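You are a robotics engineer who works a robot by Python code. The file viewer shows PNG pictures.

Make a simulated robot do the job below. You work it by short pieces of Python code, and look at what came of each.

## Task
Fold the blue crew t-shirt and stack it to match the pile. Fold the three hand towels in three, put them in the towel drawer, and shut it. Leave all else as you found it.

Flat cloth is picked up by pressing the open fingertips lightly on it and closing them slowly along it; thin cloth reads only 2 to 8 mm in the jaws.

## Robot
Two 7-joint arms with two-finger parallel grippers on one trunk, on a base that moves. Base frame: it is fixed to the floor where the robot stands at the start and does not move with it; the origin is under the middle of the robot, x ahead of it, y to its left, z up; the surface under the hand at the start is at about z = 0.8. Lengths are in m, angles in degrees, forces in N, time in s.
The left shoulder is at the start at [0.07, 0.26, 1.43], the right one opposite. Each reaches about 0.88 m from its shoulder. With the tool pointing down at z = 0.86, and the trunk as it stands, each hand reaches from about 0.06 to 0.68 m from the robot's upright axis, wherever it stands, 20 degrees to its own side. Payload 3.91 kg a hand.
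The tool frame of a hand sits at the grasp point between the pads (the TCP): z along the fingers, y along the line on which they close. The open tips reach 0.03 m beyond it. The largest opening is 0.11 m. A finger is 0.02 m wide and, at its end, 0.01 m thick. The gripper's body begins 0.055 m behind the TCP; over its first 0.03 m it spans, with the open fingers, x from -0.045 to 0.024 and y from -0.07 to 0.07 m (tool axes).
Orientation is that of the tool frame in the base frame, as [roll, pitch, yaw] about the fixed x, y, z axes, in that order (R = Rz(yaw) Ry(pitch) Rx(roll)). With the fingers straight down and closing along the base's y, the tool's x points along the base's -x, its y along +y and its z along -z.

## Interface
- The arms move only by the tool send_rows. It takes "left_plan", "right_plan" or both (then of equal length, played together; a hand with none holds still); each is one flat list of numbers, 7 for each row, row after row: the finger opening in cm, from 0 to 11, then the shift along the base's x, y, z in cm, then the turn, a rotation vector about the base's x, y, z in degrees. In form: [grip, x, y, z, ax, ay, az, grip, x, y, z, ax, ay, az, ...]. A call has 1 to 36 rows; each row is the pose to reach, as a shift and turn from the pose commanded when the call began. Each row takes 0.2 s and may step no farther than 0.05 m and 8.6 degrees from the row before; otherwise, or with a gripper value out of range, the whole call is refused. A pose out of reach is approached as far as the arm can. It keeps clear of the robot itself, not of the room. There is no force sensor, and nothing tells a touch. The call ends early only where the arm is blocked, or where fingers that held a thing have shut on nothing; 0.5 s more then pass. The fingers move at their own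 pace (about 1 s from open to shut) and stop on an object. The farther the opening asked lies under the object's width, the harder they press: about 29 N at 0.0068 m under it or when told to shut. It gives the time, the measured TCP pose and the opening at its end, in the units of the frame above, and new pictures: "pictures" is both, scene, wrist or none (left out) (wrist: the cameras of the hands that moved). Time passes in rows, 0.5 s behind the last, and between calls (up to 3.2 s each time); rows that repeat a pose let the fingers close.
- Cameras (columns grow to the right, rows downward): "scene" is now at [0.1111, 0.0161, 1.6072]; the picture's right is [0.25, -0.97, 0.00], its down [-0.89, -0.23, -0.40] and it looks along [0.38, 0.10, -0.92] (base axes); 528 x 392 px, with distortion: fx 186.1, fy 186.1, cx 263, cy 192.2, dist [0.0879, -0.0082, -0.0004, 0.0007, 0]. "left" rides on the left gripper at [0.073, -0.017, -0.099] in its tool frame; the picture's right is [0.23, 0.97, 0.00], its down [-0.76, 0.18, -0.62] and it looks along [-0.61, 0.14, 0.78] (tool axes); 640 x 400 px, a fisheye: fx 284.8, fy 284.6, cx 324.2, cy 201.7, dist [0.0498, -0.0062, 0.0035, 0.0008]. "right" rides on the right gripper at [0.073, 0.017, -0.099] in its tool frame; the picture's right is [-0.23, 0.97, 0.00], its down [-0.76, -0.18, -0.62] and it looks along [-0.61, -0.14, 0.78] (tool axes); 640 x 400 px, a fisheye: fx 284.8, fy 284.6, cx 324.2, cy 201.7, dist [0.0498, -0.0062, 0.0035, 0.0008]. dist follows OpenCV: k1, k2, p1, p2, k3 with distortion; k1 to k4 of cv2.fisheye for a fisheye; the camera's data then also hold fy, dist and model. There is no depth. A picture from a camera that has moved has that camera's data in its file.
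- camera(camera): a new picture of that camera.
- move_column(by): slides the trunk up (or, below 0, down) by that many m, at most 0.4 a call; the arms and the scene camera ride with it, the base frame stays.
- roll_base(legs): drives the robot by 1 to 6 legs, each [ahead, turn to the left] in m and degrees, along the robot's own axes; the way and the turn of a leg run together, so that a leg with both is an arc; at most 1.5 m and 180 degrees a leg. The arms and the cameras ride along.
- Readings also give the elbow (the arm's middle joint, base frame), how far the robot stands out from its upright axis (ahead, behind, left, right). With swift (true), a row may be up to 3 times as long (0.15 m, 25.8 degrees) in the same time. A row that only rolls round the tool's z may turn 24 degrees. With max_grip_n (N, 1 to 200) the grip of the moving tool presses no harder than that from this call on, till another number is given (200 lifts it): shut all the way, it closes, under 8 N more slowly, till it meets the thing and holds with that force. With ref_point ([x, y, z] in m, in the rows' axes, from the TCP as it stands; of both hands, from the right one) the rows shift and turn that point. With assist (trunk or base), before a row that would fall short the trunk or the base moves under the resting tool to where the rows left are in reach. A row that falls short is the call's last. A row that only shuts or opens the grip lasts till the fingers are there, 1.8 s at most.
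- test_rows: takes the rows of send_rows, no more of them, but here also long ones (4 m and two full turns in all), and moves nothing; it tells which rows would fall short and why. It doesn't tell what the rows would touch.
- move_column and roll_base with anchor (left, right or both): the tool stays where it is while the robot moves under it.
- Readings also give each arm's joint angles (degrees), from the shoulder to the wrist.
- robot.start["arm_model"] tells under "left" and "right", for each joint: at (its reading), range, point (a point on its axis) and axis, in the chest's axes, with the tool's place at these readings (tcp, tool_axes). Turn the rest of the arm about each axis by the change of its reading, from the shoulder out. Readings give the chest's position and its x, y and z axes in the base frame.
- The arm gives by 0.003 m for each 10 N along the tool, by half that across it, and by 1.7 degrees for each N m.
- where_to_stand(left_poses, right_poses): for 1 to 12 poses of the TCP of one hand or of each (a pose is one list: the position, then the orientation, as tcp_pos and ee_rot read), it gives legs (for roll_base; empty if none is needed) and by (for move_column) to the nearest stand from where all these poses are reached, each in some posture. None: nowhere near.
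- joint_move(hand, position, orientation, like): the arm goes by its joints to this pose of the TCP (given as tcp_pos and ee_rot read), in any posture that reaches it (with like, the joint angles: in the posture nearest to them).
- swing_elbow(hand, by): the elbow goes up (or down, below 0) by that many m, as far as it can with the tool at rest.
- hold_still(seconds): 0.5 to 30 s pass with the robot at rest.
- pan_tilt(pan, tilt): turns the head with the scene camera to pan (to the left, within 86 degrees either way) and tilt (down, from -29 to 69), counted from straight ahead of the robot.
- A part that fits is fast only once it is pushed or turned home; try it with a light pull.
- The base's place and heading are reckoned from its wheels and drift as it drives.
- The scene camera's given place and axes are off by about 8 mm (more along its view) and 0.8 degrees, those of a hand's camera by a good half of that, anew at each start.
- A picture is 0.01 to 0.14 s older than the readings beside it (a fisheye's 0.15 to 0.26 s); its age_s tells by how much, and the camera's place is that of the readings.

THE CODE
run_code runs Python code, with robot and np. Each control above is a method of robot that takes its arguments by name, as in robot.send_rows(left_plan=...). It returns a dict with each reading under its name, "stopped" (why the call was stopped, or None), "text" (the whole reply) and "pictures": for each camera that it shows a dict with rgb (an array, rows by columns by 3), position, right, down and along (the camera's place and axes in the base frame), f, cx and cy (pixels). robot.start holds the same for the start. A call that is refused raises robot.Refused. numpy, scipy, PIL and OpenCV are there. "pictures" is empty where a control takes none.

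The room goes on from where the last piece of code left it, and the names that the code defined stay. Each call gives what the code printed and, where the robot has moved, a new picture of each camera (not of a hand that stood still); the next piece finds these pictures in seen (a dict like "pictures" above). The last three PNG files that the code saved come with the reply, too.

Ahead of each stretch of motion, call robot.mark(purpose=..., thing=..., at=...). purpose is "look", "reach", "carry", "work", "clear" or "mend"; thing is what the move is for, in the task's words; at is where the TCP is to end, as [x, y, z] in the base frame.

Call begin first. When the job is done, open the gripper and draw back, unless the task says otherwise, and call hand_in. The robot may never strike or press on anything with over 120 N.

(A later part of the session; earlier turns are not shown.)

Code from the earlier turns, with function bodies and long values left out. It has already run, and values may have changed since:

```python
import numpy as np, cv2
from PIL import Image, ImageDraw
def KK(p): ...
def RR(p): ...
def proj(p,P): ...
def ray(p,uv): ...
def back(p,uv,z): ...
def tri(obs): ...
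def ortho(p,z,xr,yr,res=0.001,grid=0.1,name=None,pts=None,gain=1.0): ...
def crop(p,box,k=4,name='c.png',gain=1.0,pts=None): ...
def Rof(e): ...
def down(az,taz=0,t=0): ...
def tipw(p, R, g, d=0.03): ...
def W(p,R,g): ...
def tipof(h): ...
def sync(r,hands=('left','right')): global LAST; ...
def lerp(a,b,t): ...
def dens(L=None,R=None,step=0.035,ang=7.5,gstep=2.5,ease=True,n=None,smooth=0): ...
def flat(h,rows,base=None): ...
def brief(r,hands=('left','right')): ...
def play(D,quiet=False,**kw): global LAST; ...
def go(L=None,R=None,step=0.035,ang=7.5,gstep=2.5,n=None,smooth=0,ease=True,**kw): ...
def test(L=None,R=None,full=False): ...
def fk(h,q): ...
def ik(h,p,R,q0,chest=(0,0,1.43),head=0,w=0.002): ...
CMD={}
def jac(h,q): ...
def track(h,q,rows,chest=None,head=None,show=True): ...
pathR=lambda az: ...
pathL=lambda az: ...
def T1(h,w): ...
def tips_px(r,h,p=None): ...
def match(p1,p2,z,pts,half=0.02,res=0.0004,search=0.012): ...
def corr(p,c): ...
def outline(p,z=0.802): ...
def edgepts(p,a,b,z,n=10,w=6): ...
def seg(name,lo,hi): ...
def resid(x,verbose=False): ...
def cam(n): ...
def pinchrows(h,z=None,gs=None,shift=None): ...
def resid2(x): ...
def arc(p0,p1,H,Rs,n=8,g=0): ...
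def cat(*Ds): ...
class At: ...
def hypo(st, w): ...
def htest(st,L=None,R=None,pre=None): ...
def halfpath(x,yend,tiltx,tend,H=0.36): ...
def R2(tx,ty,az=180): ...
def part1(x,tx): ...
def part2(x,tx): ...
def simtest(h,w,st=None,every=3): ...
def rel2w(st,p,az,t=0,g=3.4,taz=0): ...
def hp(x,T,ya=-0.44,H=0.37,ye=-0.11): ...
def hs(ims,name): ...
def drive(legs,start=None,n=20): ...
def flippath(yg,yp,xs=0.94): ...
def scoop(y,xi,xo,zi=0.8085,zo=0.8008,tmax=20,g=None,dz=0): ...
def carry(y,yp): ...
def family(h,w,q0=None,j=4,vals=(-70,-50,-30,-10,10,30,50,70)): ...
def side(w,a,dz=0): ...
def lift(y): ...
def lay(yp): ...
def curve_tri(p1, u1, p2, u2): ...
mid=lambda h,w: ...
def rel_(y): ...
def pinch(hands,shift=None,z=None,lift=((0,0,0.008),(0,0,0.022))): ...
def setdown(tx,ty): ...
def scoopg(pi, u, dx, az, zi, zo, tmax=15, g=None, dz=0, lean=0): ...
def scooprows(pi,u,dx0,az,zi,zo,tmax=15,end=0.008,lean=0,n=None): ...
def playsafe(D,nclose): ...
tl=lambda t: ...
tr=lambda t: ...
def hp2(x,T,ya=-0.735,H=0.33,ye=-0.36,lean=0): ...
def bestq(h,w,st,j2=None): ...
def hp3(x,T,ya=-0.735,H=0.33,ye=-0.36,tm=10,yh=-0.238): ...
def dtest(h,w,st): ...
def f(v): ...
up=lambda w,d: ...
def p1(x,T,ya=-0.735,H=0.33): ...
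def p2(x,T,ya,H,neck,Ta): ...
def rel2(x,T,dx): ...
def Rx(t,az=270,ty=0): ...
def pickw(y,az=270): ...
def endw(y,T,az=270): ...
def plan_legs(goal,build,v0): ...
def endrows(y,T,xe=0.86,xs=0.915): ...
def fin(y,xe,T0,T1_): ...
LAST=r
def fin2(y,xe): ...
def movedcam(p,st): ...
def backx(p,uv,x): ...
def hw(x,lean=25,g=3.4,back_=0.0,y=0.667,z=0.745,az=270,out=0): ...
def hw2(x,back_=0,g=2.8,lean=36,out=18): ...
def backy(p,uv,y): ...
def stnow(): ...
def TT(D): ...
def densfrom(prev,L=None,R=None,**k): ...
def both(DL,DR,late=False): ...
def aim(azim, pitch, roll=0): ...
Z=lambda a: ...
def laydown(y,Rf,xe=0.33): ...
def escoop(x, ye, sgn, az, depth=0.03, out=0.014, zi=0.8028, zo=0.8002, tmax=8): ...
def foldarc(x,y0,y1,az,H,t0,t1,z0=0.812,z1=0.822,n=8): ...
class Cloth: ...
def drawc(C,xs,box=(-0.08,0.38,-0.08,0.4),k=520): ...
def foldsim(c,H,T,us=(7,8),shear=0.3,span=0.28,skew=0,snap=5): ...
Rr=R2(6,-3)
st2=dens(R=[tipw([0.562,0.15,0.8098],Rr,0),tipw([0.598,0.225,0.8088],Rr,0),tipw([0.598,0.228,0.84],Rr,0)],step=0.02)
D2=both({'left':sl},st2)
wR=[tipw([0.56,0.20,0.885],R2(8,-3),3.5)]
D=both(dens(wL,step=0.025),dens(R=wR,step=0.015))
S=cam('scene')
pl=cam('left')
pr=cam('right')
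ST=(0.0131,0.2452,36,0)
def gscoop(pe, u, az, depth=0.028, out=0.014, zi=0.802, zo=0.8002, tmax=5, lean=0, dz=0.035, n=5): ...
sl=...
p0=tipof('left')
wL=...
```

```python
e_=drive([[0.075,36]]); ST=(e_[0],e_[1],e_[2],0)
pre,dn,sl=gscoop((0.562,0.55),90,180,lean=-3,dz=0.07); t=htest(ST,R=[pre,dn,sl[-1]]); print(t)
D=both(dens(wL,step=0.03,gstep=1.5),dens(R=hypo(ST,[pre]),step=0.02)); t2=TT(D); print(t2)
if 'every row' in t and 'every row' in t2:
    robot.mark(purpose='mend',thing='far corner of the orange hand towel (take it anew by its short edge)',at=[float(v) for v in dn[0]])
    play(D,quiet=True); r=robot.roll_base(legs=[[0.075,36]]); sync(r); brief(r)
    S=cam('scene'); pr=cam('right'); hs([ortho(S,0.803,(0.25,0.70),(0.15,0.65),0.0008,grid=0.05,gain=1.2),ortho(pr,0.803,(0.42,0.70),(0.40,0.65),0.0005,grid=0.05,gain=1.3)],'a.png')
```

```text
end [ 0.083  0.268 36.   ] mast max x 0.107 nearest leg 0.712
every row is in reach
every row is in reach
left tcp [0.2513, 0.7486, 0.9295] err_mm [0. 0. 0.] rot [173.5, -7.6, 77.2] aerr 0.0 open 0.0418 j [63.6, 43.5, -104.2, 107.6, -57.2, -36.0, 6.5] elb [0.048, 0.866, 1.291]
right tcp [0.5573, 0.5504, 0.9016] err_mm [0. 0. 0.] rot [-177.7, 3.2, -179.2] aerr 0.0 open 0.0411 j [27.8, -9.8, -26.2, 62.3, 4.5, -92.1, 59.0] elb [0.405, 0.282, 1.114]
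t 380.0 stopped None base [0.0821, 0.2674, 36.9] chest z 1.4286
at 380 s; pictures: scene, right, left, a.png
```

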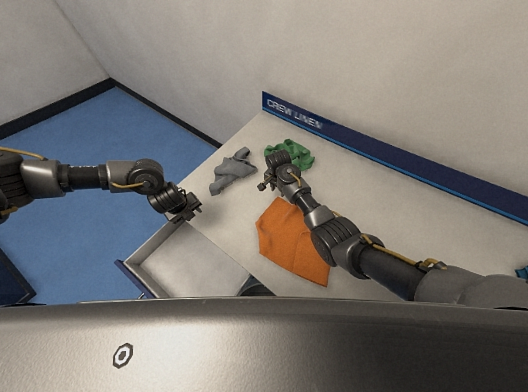

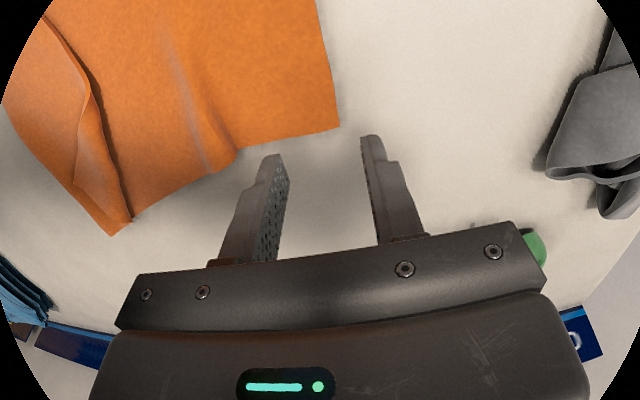

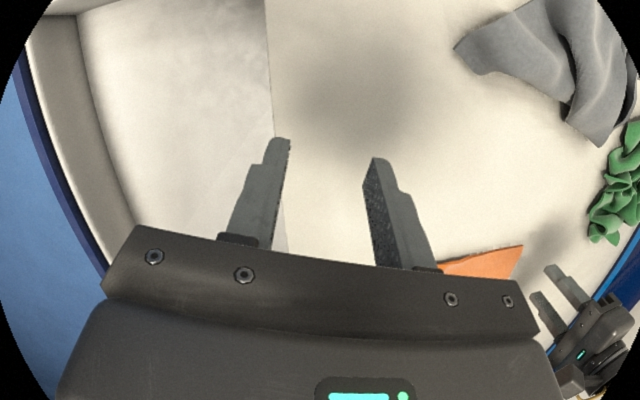

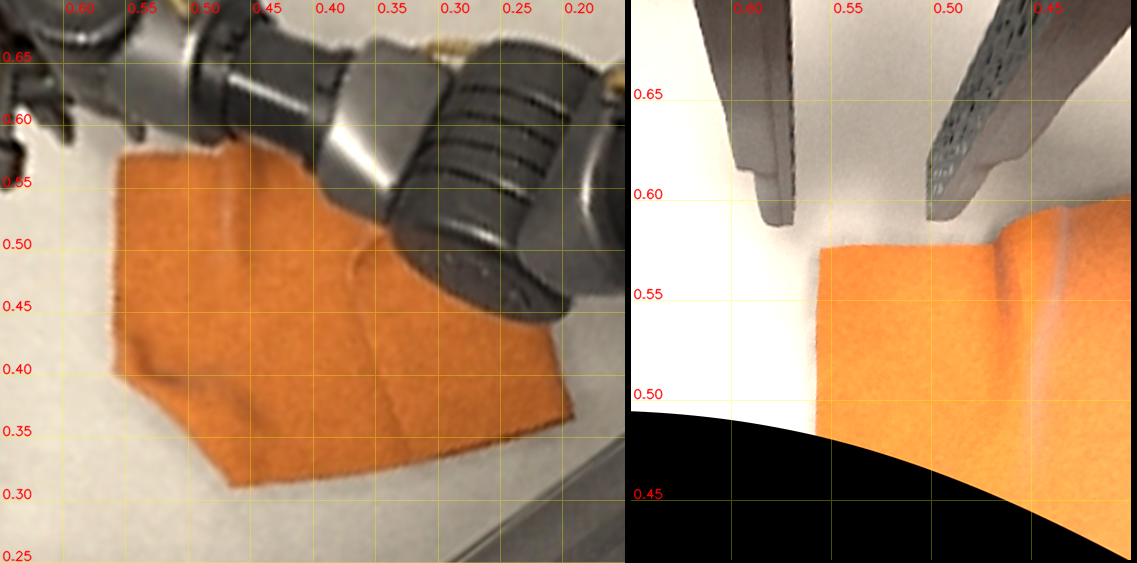

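```python
pre,dn,sl=gscoop((0.557,0.556),90,180,lean=-3,dz=0.02)
A_=dens(R=[pre,dn],step=0.025); B_={'right':sl+[up(sl[-1],(0,0,0.015))]}
D=cat(A_,B_)
st=stnow(); print(st)
wR=[tipw([0.53,0.57,0.93],Z(-5)*down(180,30,18),0),tipw([0.47,0.60,1.10],down(160,36,42),0)]
C_=densfrom(D,R=wR,step=0.03,smooth=1.5); t=TT(cat(D,C_)); print(t)
track('right',LAST['right_joint angles'],(D['right']+C_['right'])[::5]+C_['right'][-1:])
if 'every row' in t:
    playsafe(D,len(D['right'])-1)
    if LAST['right_opening']>0.002:
        play(C_)
        S=cam('scene'); pl=cam('left'); crop(S,(180,110,350,290),5,'a.png',1.3)
```

```text
(0.0821, 0.2674, 36.9, -0.0013999999999998458)
every row is in reach
right [0.557 0.55  0.89 ] q [ 28. -10. -26.  60.   5. -90.  59.] elb [0.405 0.283 1.114] err 0.000 0.0
right [0.555 0.544 0.832] q [ 29. -11. -25.  46.   4. -78.  60.] elb [0.406 0.294 1.121] err 0.000 0.0
right [0.555 0.533 0.831] q [ 29. -10. -26.  47.   5. -80.  60.] elb [0.407 0.289 1.119] err 0.000 0.0
right [0.544 0.544 0.884] q [ 25.  -8. -32.  65.   8. -88.  63.] elb [0.397 0.263 1.101] err 0.000 0.0
right [0.5   0.573 1.01 ] q [ 28.   1. -57.  94.  20. -97.  83.] elb [0.44  0.232 1.104] err 0.000 0.0
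right [0.454 0.588 1.122] q [  48.    5.  -83.  110.   23. -108.  118.] elb [0.523 0.274 1.18 ] err 0.000 0.0
right [0.454 0.588 1.122] q [  48.    5.  -83.  110.   23. -108.  118.] elb [0.523 0.274 1.18 ] err 0.000 0.0
right tcp [0.5551, 0.5326, 0.8458] err_mm [-0.3 -0.5 -0.4] rot [-175.0, 2.8, -179.7] aerr 0.2 open 0.0037 j [28.0, -10.0, -26.4, 51.4, 5.5, -83.9, 58.8] elb [0.405, 0.284, 1.115]
t 383.3 stopped None base [0.082, 0.2674, 36.9] chest z 1.4286
right tcp [0.4538, 0.5883, 1.1224] err_mm [0.  0.1 0.1] rot [143.5, 22.0, 152.7] aerr 0.2 open 0.0037 j [48.2, 4.5, -82.4, 109.9, 22.3, -108.2, 117.5] elb [0.522, 0.274, 1.179]
t 386.4 stopped None base [0.082, 0.2674, 36.9] chest z 1.429
at 386 s; pictures: scene, right, a.png
```

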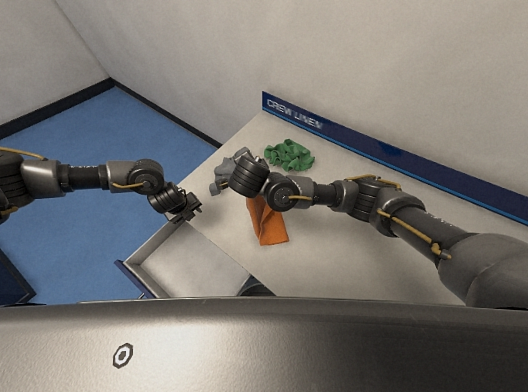

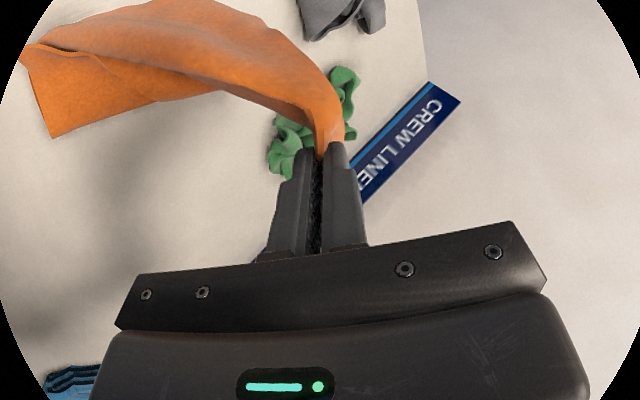

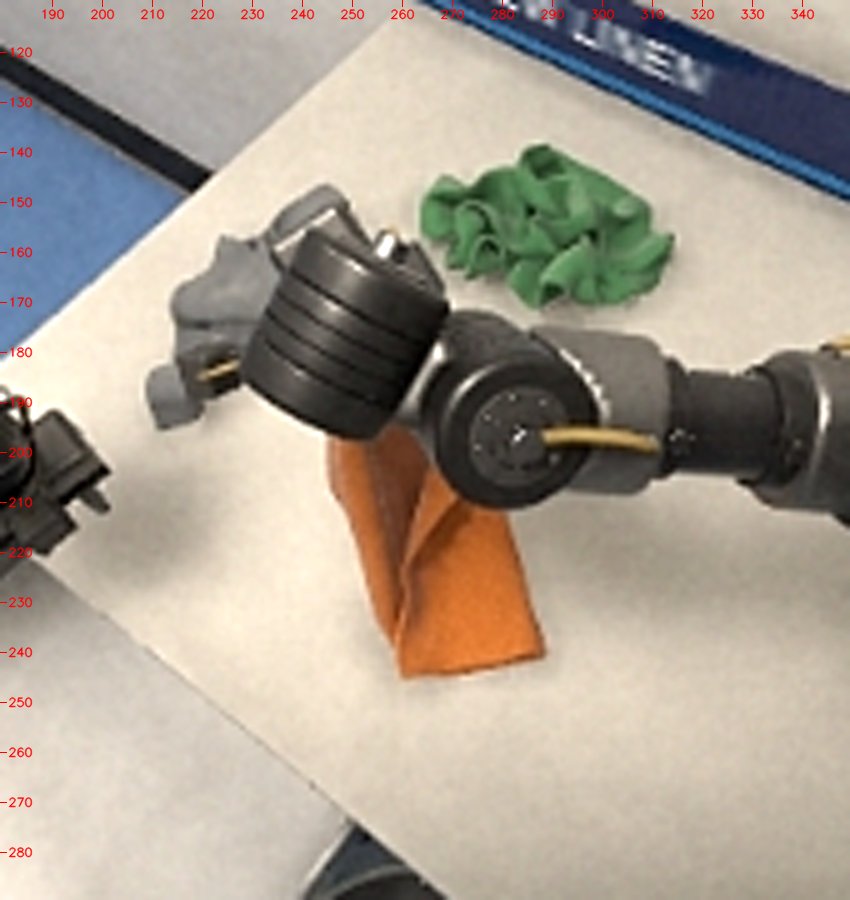

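```python
w=tipw([0.35,0.71,0.88],aim(-20,35),5)
D=dens([w],step=0.03,ang=8); t=TT(D); print(t); track('left',LAST['left_joint angles'],D['left'][-1:])
if 'every row' in t:
    robot.mark(purpose='reach',thing='second corner of the orange hand towel',at=[float(v) for v in w[0]])
    play(D); pl=cam('left'); pr=cam('right')
    Image.fromarray(cv2.resize(np.rot90(pl['rgb']).copy()[60:560],None,fx=2,fy=2,interpolation=cv2.INTER_CUBIC)).save('a.png'); crop(pr,(0,0,380,200),3,'b.png',1.2)
```

```text
every row is in reach
left [0.327 0.718 0.897] q [ 41.  49. -99.  90.   7.   2. -39.] elb [-0.035  0.835  1.22 ] err 0.000 0.0
left tcp [0.3272, 0.7193, 0.8971] err_mm [ 0.3  0.9 -0.1] rot [125.1, -0.2, 70.0] aerr 0.2 open 0.0509 j [40.2, 48.8, -97.2, 90.3, 5.5, 1.6, -40.0] elb [-0.038, 0.834, 1.219]
t 391.4 stopped None base [0.082, 0.2674, 36.9] chest z 1.429
at 391 s; pictures: scene, left, a.png, b.png
```

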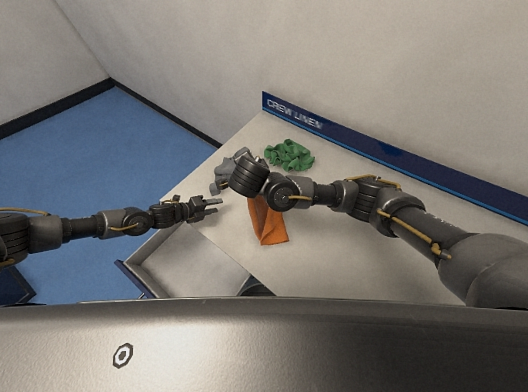

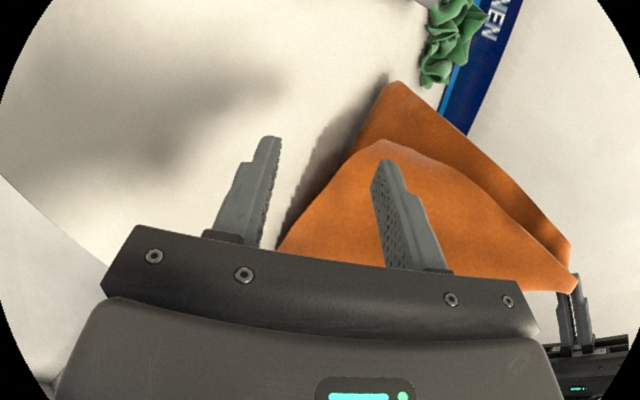

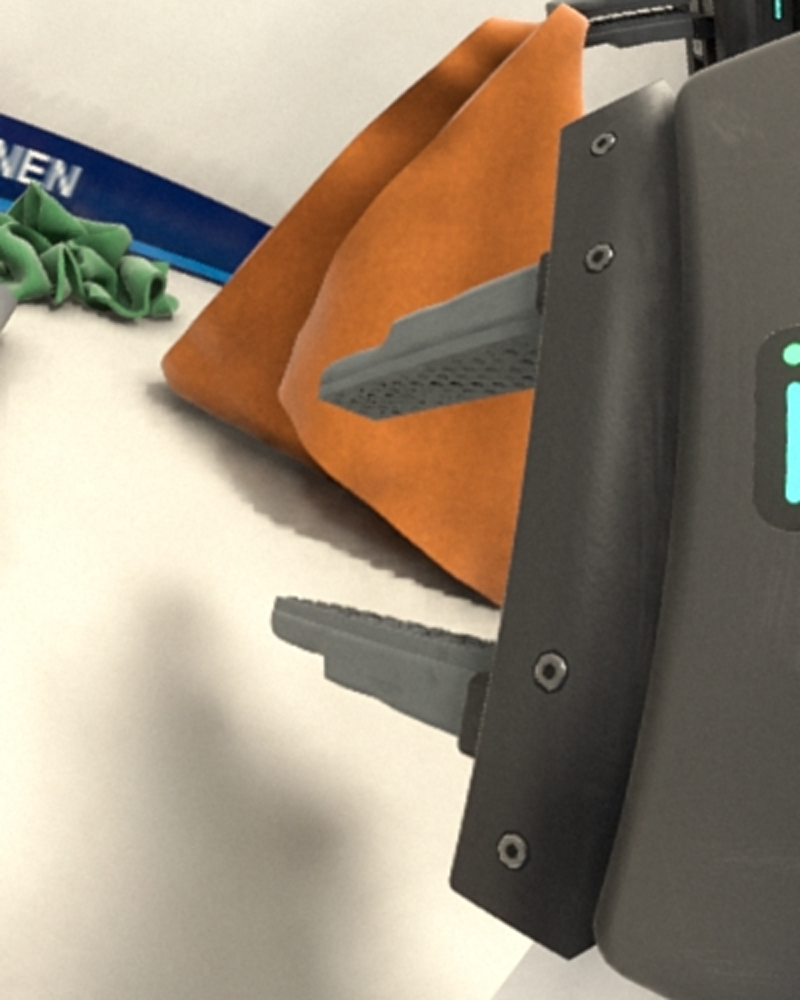

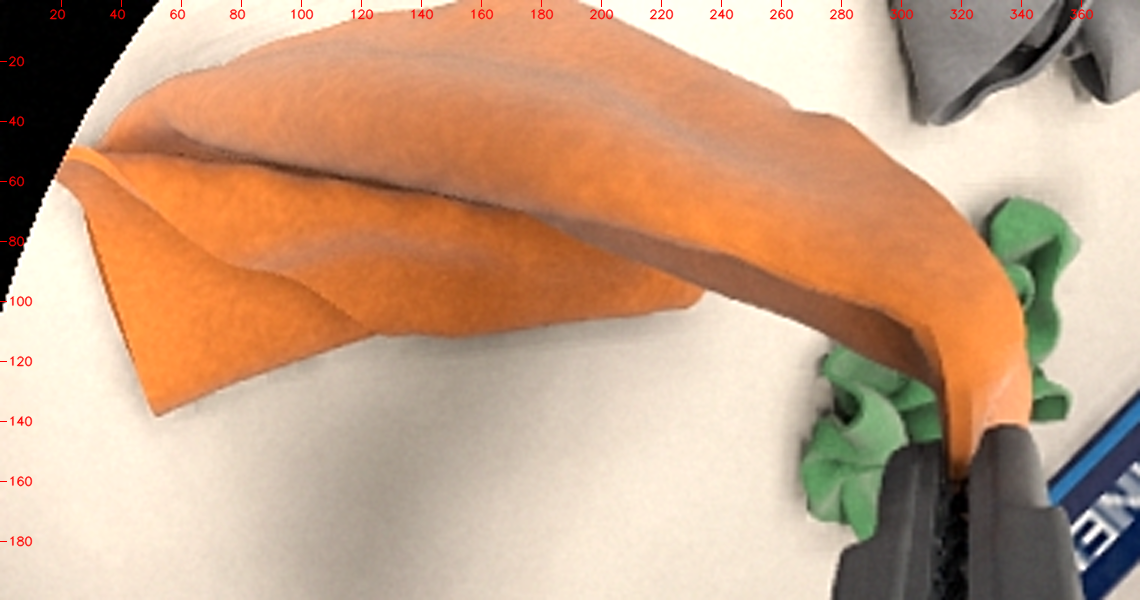

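```python
pl=cam('left'); S=cam('scene')
crop(pl,(270,60,590,310),4,'a.png',1.3)
print(pl['position'],pr['position'])
curve_tri(pl,[(384,140),(420,152),(480,187),(340,175),(300,225)],pr,[(342,120),(325,75),(300,55),(275,38),(262,35),(230,18),(190,0),(150,0),(110,8),(75,21),(50,30),(35,48)])
curve_tri(pl,[(396,82),(440,112)],pr,[(125,110),(160,111),(200,105),(228,101),(234,96),(270,108),(310,130)])
```

```text
[0.2662 0.8203 0.94  ] [0.3409 0.5963 1.1816]
(384, 140) [213.  10.] [0.4672 0.6379 0.8657] 0.9
(420, 152) [231.  18.] [0.4722 0.6409 0.902 ] 0.6
(480, 187) [259.  33.] [0.4701 0.6408 0.9663] 0.3
(340, 175) [162.   0.] [0.4243 0.6091 0.8452] 0.5
(300, 225) [94. 14.] [0.381  0.5516 0.8267] 0.6
(396, 82) [248. 101.] [0.6528 0.5927 0.7948] 0.5
(440, 112) [266. 107.] [0.6095 0.6037 0.8838] 0.6
at 391 s; pictures: a.png
```

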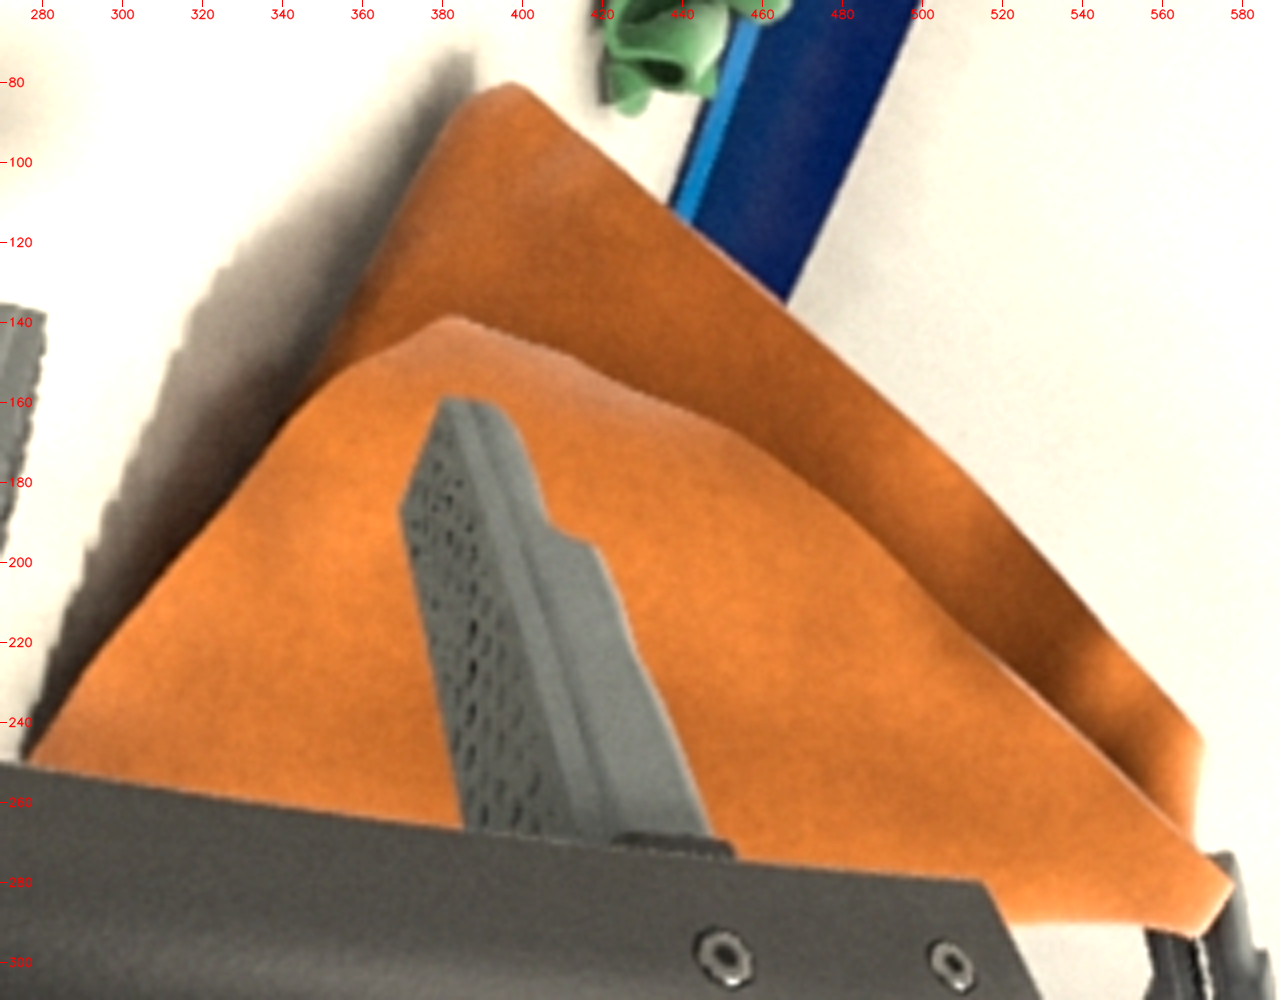

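```python
for az_,p_,pos in ((-55,50,[0.50,0.74,0.90]),(-45,50,[0.50,0.74,0.90]),(-45,60,[0.51,0.75,0.91]),(-35,55,[0.51,0.75,0.91])):
    w=tipw(pos,aim(az_,p_),5); D=dens([w],step=0.03,ang=8); t=TT(D); print(az_,p_,t[:130])
    if 'every row' in t: break
if 'every row' in t:
    play(D); pl2=cam('left')
    Image.fromarray(cv2.resize(np.rot90(pl2['rgb']).copy()[20:520],None,fx=2,fy=2,interpolation=cv2.INTER_CUBIC)).save('a.png')
```

```text
-55 50 every row is in reach
left tcp [0.4885, 0.7567, 0.9228] err_mm [-0.4  0.9 -0.2] rot [139.7, 0.2, 35.0] aerr 0.4 open 0.0509 j [67.3, 16.0, -115.1, 40.7, -27.5, 40.6, -48.6] elb [0.206, 0.782, 1.273]
t 393.5 stopped None base [0.082, 0.2674, 36.9] chest z 1.4285
at 394 s; pictures: scene, left, a.png
```

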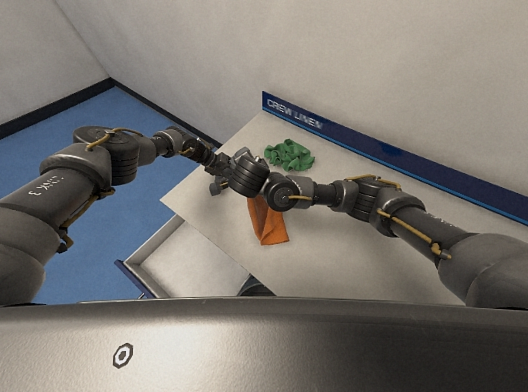

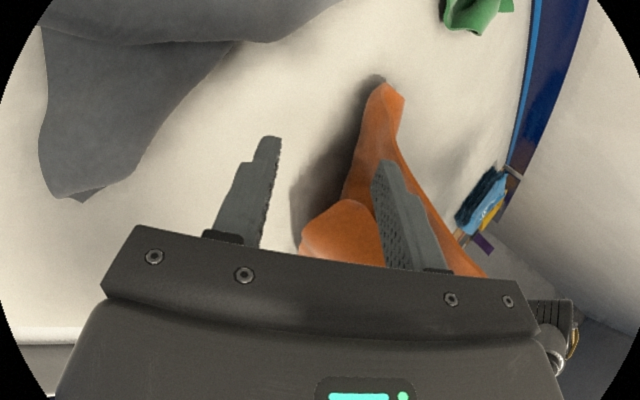

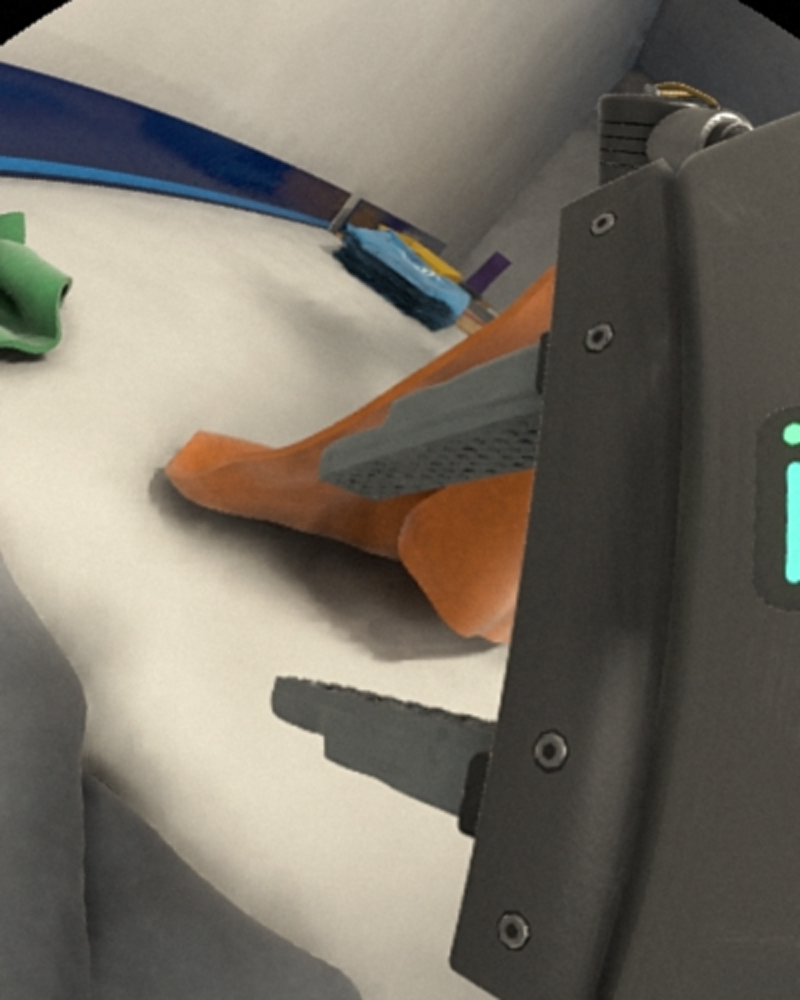

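```python
crop(pl2,(270,140,470,290),6,'a.png',1.4)
print(pl2['position'])
for uv in ((345,199),(302,240),(385,83)):
    print(uv,[back(pl2,uv,z).round(3) for z in (0.81,0.83,0.85,0.87,0.89)])
print(proj(pl2,np.array([[0.467,0.638,0.866],[0.472,0.641,0.902],[0.424,0.609,0.845],tipof('right')])))
```

```text
[0.5044 0.864  0.9869]
(345, 199) [array([0.47 , 0.527, 0.81 ]), array([0.474, 0.565, 0.83 ]), array([0.478, 0.603, 0.85 ]), array([0.482, 0.641, 0.87 ]), array([0.486, 0.68 , 0.89 ])]
(302, 240) [array([0.394, 0.549, 0.81 ]), array([0.406, 0.584, 0.83 ]), array([0.419, 0.62 , 0.85 ]), array([0.431, 0.656, 0.87 ]), array([0.444, 0.691, 0.89 ])]
(385, 83) [array([0.601, 0.62 , 0.81 ]), array([0.59 , 0.648, 0.83 ]), array([0.579, 0.675, 0.85 ]), array([0.568, 0.703, 0.87 ]), array([0.558, 0.73 , 0.89 ])]
[[333.512  209.8591]
 [363.1706 230.4736]
 [307.7464 234.4741]
 [532.966  382.4614]]
at 394 s; pictures: a.png
```

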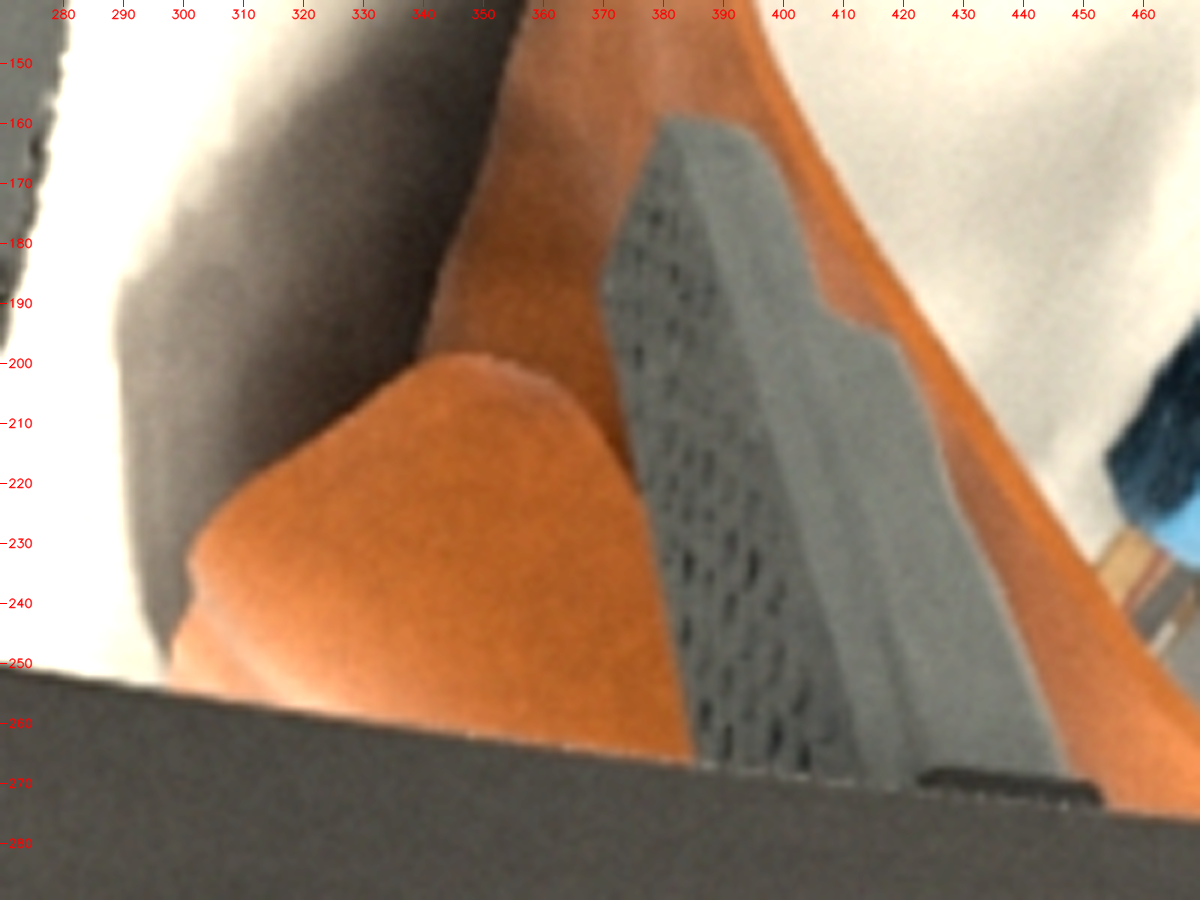

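```python
wR=[tipw([0.47,0.645,1.05],down(160,36,36),0),tipw([0.485,0.635,1.005],down(160,36,30),0),tipw([0.56,0.555,0.955],down(155,36,22),0),tipw([0.60,0.52,0.93],down(150,36,18),0)]
wL=[tipw([0.45,0.78,0.91],down(70,-20,25),4.4),tipw([0.44,0.745,0.90],down(130,20,10),4.4)]
DR=dens(R=wR,step=0.018,smooth=1); DL=dens(wL,step=0.03,ang=8,smooth=1)
D=both(DL,DR); t=TT(D); print(t,len(DL['left']),len(DR['right']))
if 'every row' in t:
    robot.mark(purpose='work',thing='orange hand towel (set its second corner on the table)',at=[float(v) for v in wR[-1][0]])
    play(D); S=cam('scene'); pl=cam('left'); pr=cam('right')
    hs([crop(S,(215,150,320,260),6,None,1.3),ortho(pl,0.805,(0.35,0.65),(0.48,0.78),0.0005,grid=0.05,gain=1.2)],'a.png')
```

```text
every row is in reach 14 18
left tcp [0.4348, 0.7447, 0.93] err_mm [-0.3  1.5  0.5] rot [170.7, 3.5, 129.7] aerr 0.1 open 0.0448 j [63.6, 21.1, -90.6, 72.1, -62.7, -24.8, 47.5] elb [0.179, 0.8, 1.267]
right tcp [0.5924, 0.5146, 0.9584] err_mm [-0.1  0.  -0.1] rot [163.6, 7.3, 149.0] aerr 0.2 open 0.0037 j [20.1, -0.8, -29.9, 87.9, 17.6, -90.3, 79.0] elb [0.405, 0.211, 1.083]
t 399.4 stopped None base [0.082, 0.2674, 36.9] chest z 1.4287
at 399 s; pictures: scene, right, left, a.png
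```

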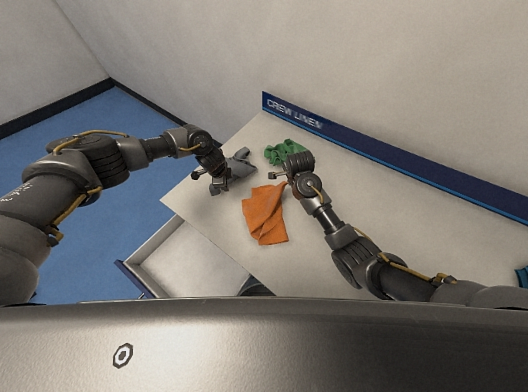

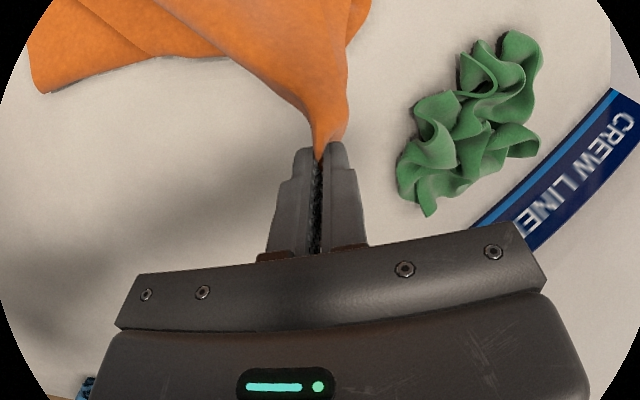

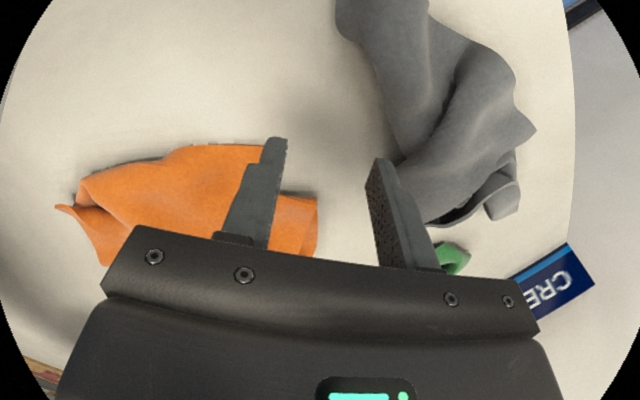

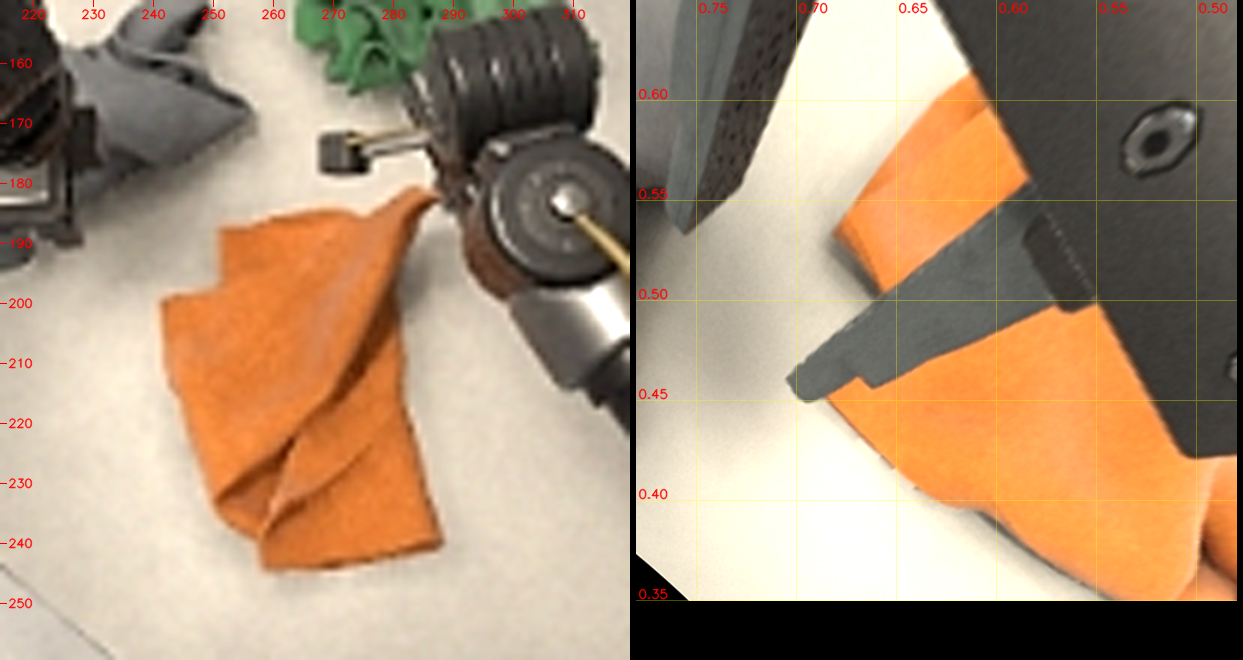

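```python
print(back(S,(241.3,199.3),0.804),back(S,(251,197),0.808),back(S,(264,190.5),0.83))
pre,dn,sl=gscoop((0.468,0.674),40,130,dz=0.05)
robot.mark(purpose='reach',thing='second corner of the orange hand towel',at=[float(v) for v in dn[0]])
go([pre],step=0.025); pl=cam('left')
hs([crop(pl,(160,20,440,260),3,None,1.2),ortho(pl,0.805,(0.37,0.57),(0.56,0.76),0.0003,grid=0.05,gain=1.2)],'a.png')
```

```text
[0.4561 0.684  0.804 ] [0.4924 0.6529 0.808 ] [0.5488 0.6166 0.83  ]
left tcp [0.4636, 0.6711, 0.8813] err_mm [-0.   0.8  0.2] rot [-177.5, 0.1, 130.1] aerr 0.1 open 0.0418 j [61.9, 1.3, -94.9, 42.6, -67.1, -13.0, 42.9] elb [0.262, 0.7, 1.248]
t 400.8 stopped None base [0.082, 0.2674, 36.9] chest z 1.4285
at 401 s; pictures: scene, left, a.png
```

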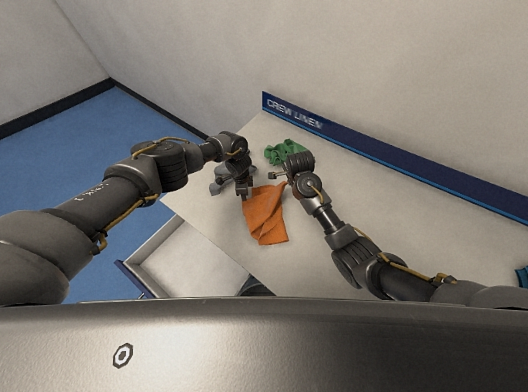

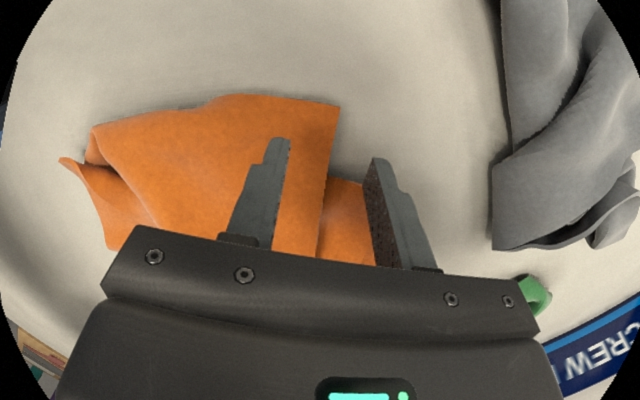

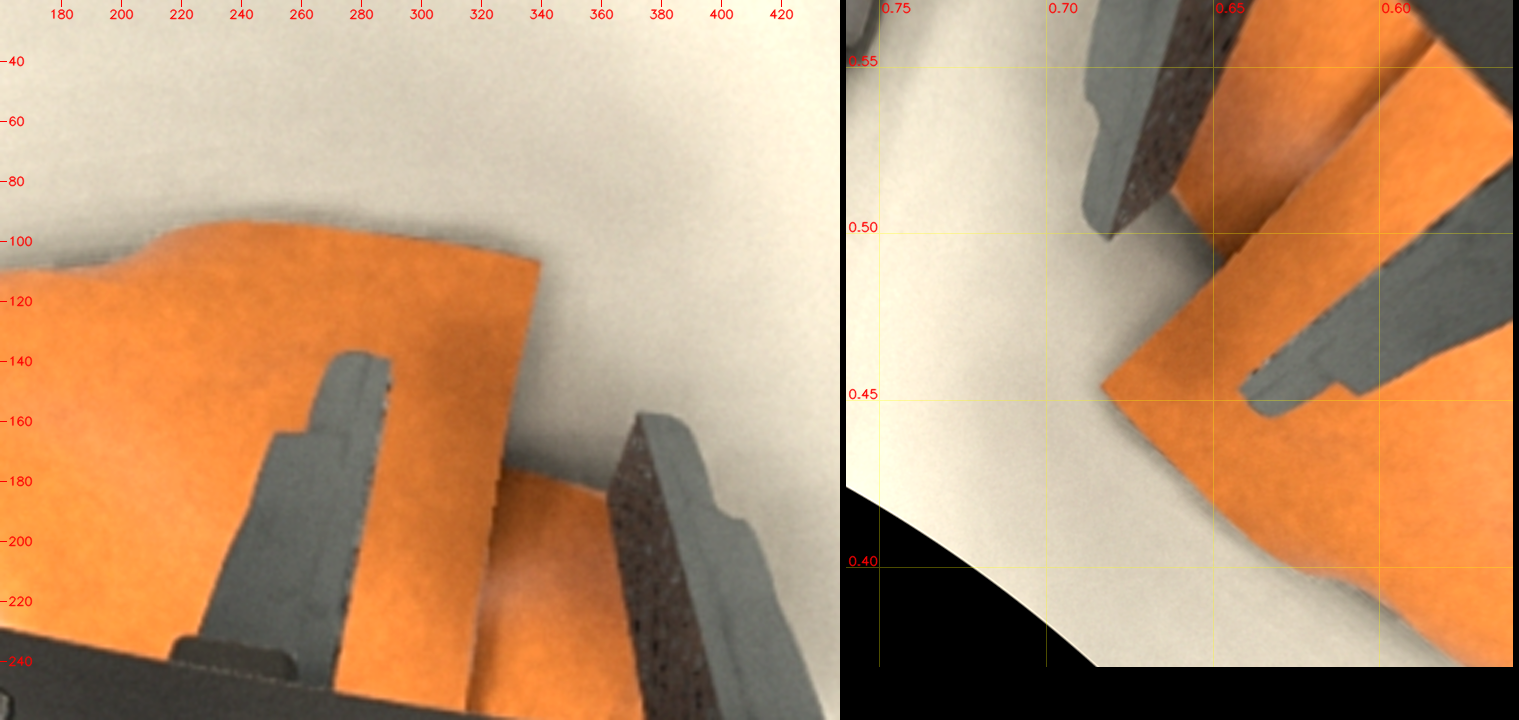

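```python
pre,dn,sl=gscoop((0.467,0.670),45,135,dz=0.02)
A_=dens([pre,dn],step=0.025); D=cat(A_,{'left':sl+[up(sl[-1],(0,0,0.015))]})
st=stnow()
wL=[rel2w(st,[0.55,0.10,0.97],92,15,0),rel2w(st,[0.58,0.118,1.15],90,45,0),rel2w(st,[0.62,0.12,1.33],90,70,0)]
wR=[rel2w(st,[0.57,-0.115,1.00],100,25,0),rel2w(st,[0.58,-0.12,1.15],90,45,0),rel2w(st,[0.62,-0.12,1.33],90,70,0)]
C_=densfrom(D,wL,wR,step=0.035,smooth=1.5)
t=TT(cat({'left':D['left'],'right':[CMD['right']]*len(D['left'])},C_)); print(t)
if 'every row' in t:
    playsafe(D,len(D['left'])-1)
    if LAST['left_opening']>0.002:
        robot.mark(purpose='work',thing='orange hand towel (hang it by its short edge)',at=[float(v) for v in wL[-1][0]])
        play(C_); S=cam('scene'); crop(S,(170,20,370,260),4,'a.png',1.3)
```

```text
every row is in reach
left tcp [0.4501, 0.6552, 0.846] err_mm [-0.7  1.4  0.3] rot [-174.9, 0.1, 135.1] aerr 0.2 open 0.0035 j [57.9, -1.8, -94.2, 34.1, -65.0, -11.7, 42.4] elb [0.263, 0.674, 1.2259]
t 404.2 stopped None base [0.082, 0.2674, 36.9] chest z 1.4285
left tcp [0.4829, 0.7207, 1.3403] err_mm [-0.3  2.   0. ] rot [110.3, 0.2, 126.7] aerr 0.4 open 0.0034 j [128.6, -1.2, -134.2, 125.3, -73.4, -49.7, 131.7] elb [0.247, 0.679, 1.648]
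right tcp [0.6272, 0.5276, 1.3395] err_mm [-0.1  0.8 -0.8] rot [110.2, 0.1, 126.9] aerr 0.2 open 0.0035 j [59.5, 24.5, -61.9, 126.2, 11.5, -99.9, 143.1] elb [0.624, 0.184, 1.261]
t 408.1 stopped None base [0.082, 0.2674, 36.9] chest z 1.4292
at 408 s; pictures: scene, right, left, a.png
```

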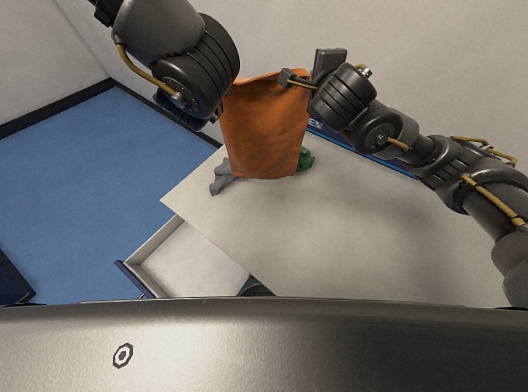

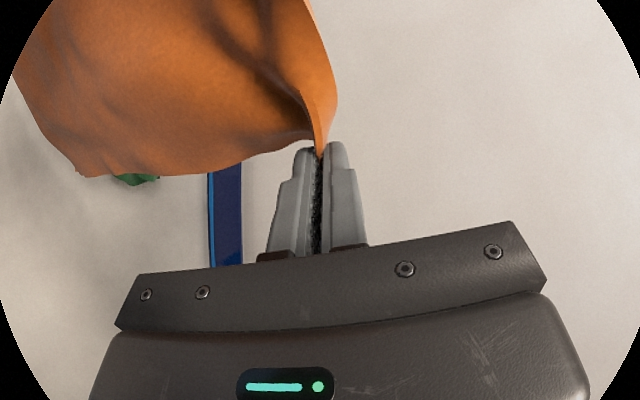

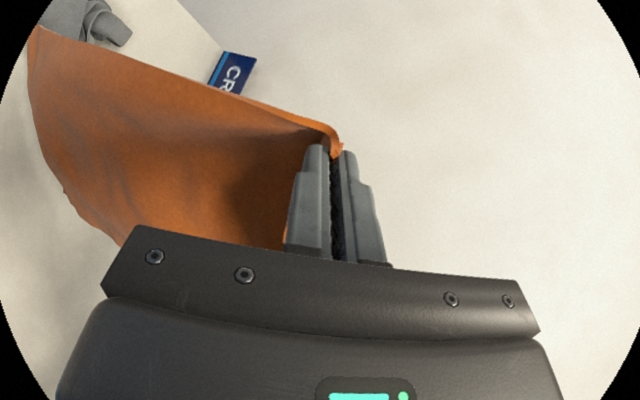

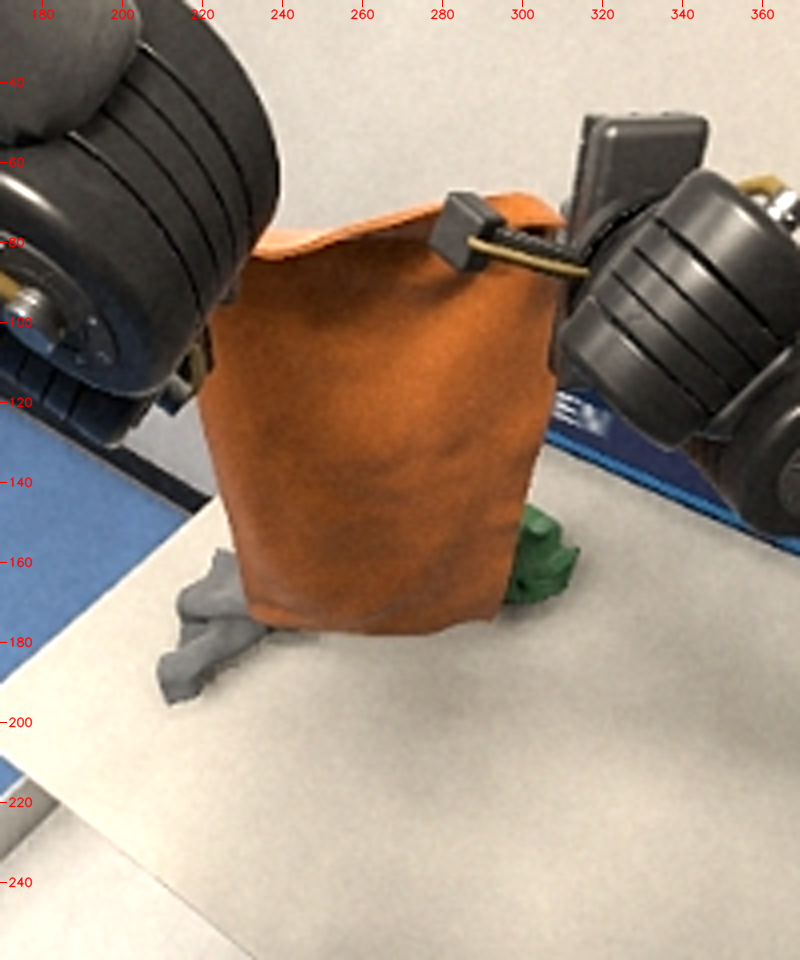

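```python
drive([[-0.075,-36.9]])
robot.mark(purpose='carry',thing='orange hand towel (to the free part of the table)',at=[0.605,0.365,1.34])
r=robot.roll_base(legs=[[-0.075,-36.9]]); sync(r); brief(r)
st=stnow()
def layw(st,lat,az=90,fe=0.29,sc=1):
    return [rel2w(st,[0.72,lat,1.30],az,70,0),rel2w(st,[0.68,lat,1.22],az,62,0),rel2w(st,[0.56,lat,1.09],az,45,0),rel2w(st,[0.42,lat,0.96],az,28,0),rel2w(st,[fe,lat,0.87],az,12,0)]
def fold1(st,lat,fm,az=90,fe=0.29):
    return [rel2w(st,[fe+0.07,lat,0.90],az,10,0),rel2w(st,[fm-0.10,lat,0.885],az,4,0),rel2w(st,[fm-0.02,lat,0.84],az,0,0),rel2w(st,[fm,lat,0.818],az,0,0)]
D=dens(layw(st,0.12),layw(st,-0.12),step=0.032,ang=6,smooth=2); F=densfrom(D,fold1(st,0.12,0.56),fold1(st,-0.12,0.56),step=0.03,smooth=1)
print(len(D['left']),len(F['left']),TT(cat(D,F)))
S=cam('scene'); crop(S,(170,20,370,260),4,'a.png',1.3);
```

```text
end [0.012 0.244 0.   ] mast max x 0.101 nearest leg 0.716
left tcp [0.604, 0.3682, 1.3397] err_mm [0. 0. 0.] rot [110.0, 0.0, 90.0] aerr 0.0 open 0.0034 j [128.5, -1.6, -134.4, 125.3, -74.0, -50.0, 132.4] elb [0.39, 0.472, 1.647]
right tcp [0.6043, 0.127, 1.3396] err_mm [0. 0. 0.] rot [110.1, 0.3, 90.3] aerr 0.0 open 0.0035 j [59.5, 24.6, -62.0, 126.2, 11.4, -99.8, 143.2] elb [0.396, -0.148, 1.262]
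t 410.4 stopped None base [0.0134, 0.2437, 0.2] chest z 1.4292
23 12 every row is in reach
at 411 s; pictures: scene, right, left, a.png
```

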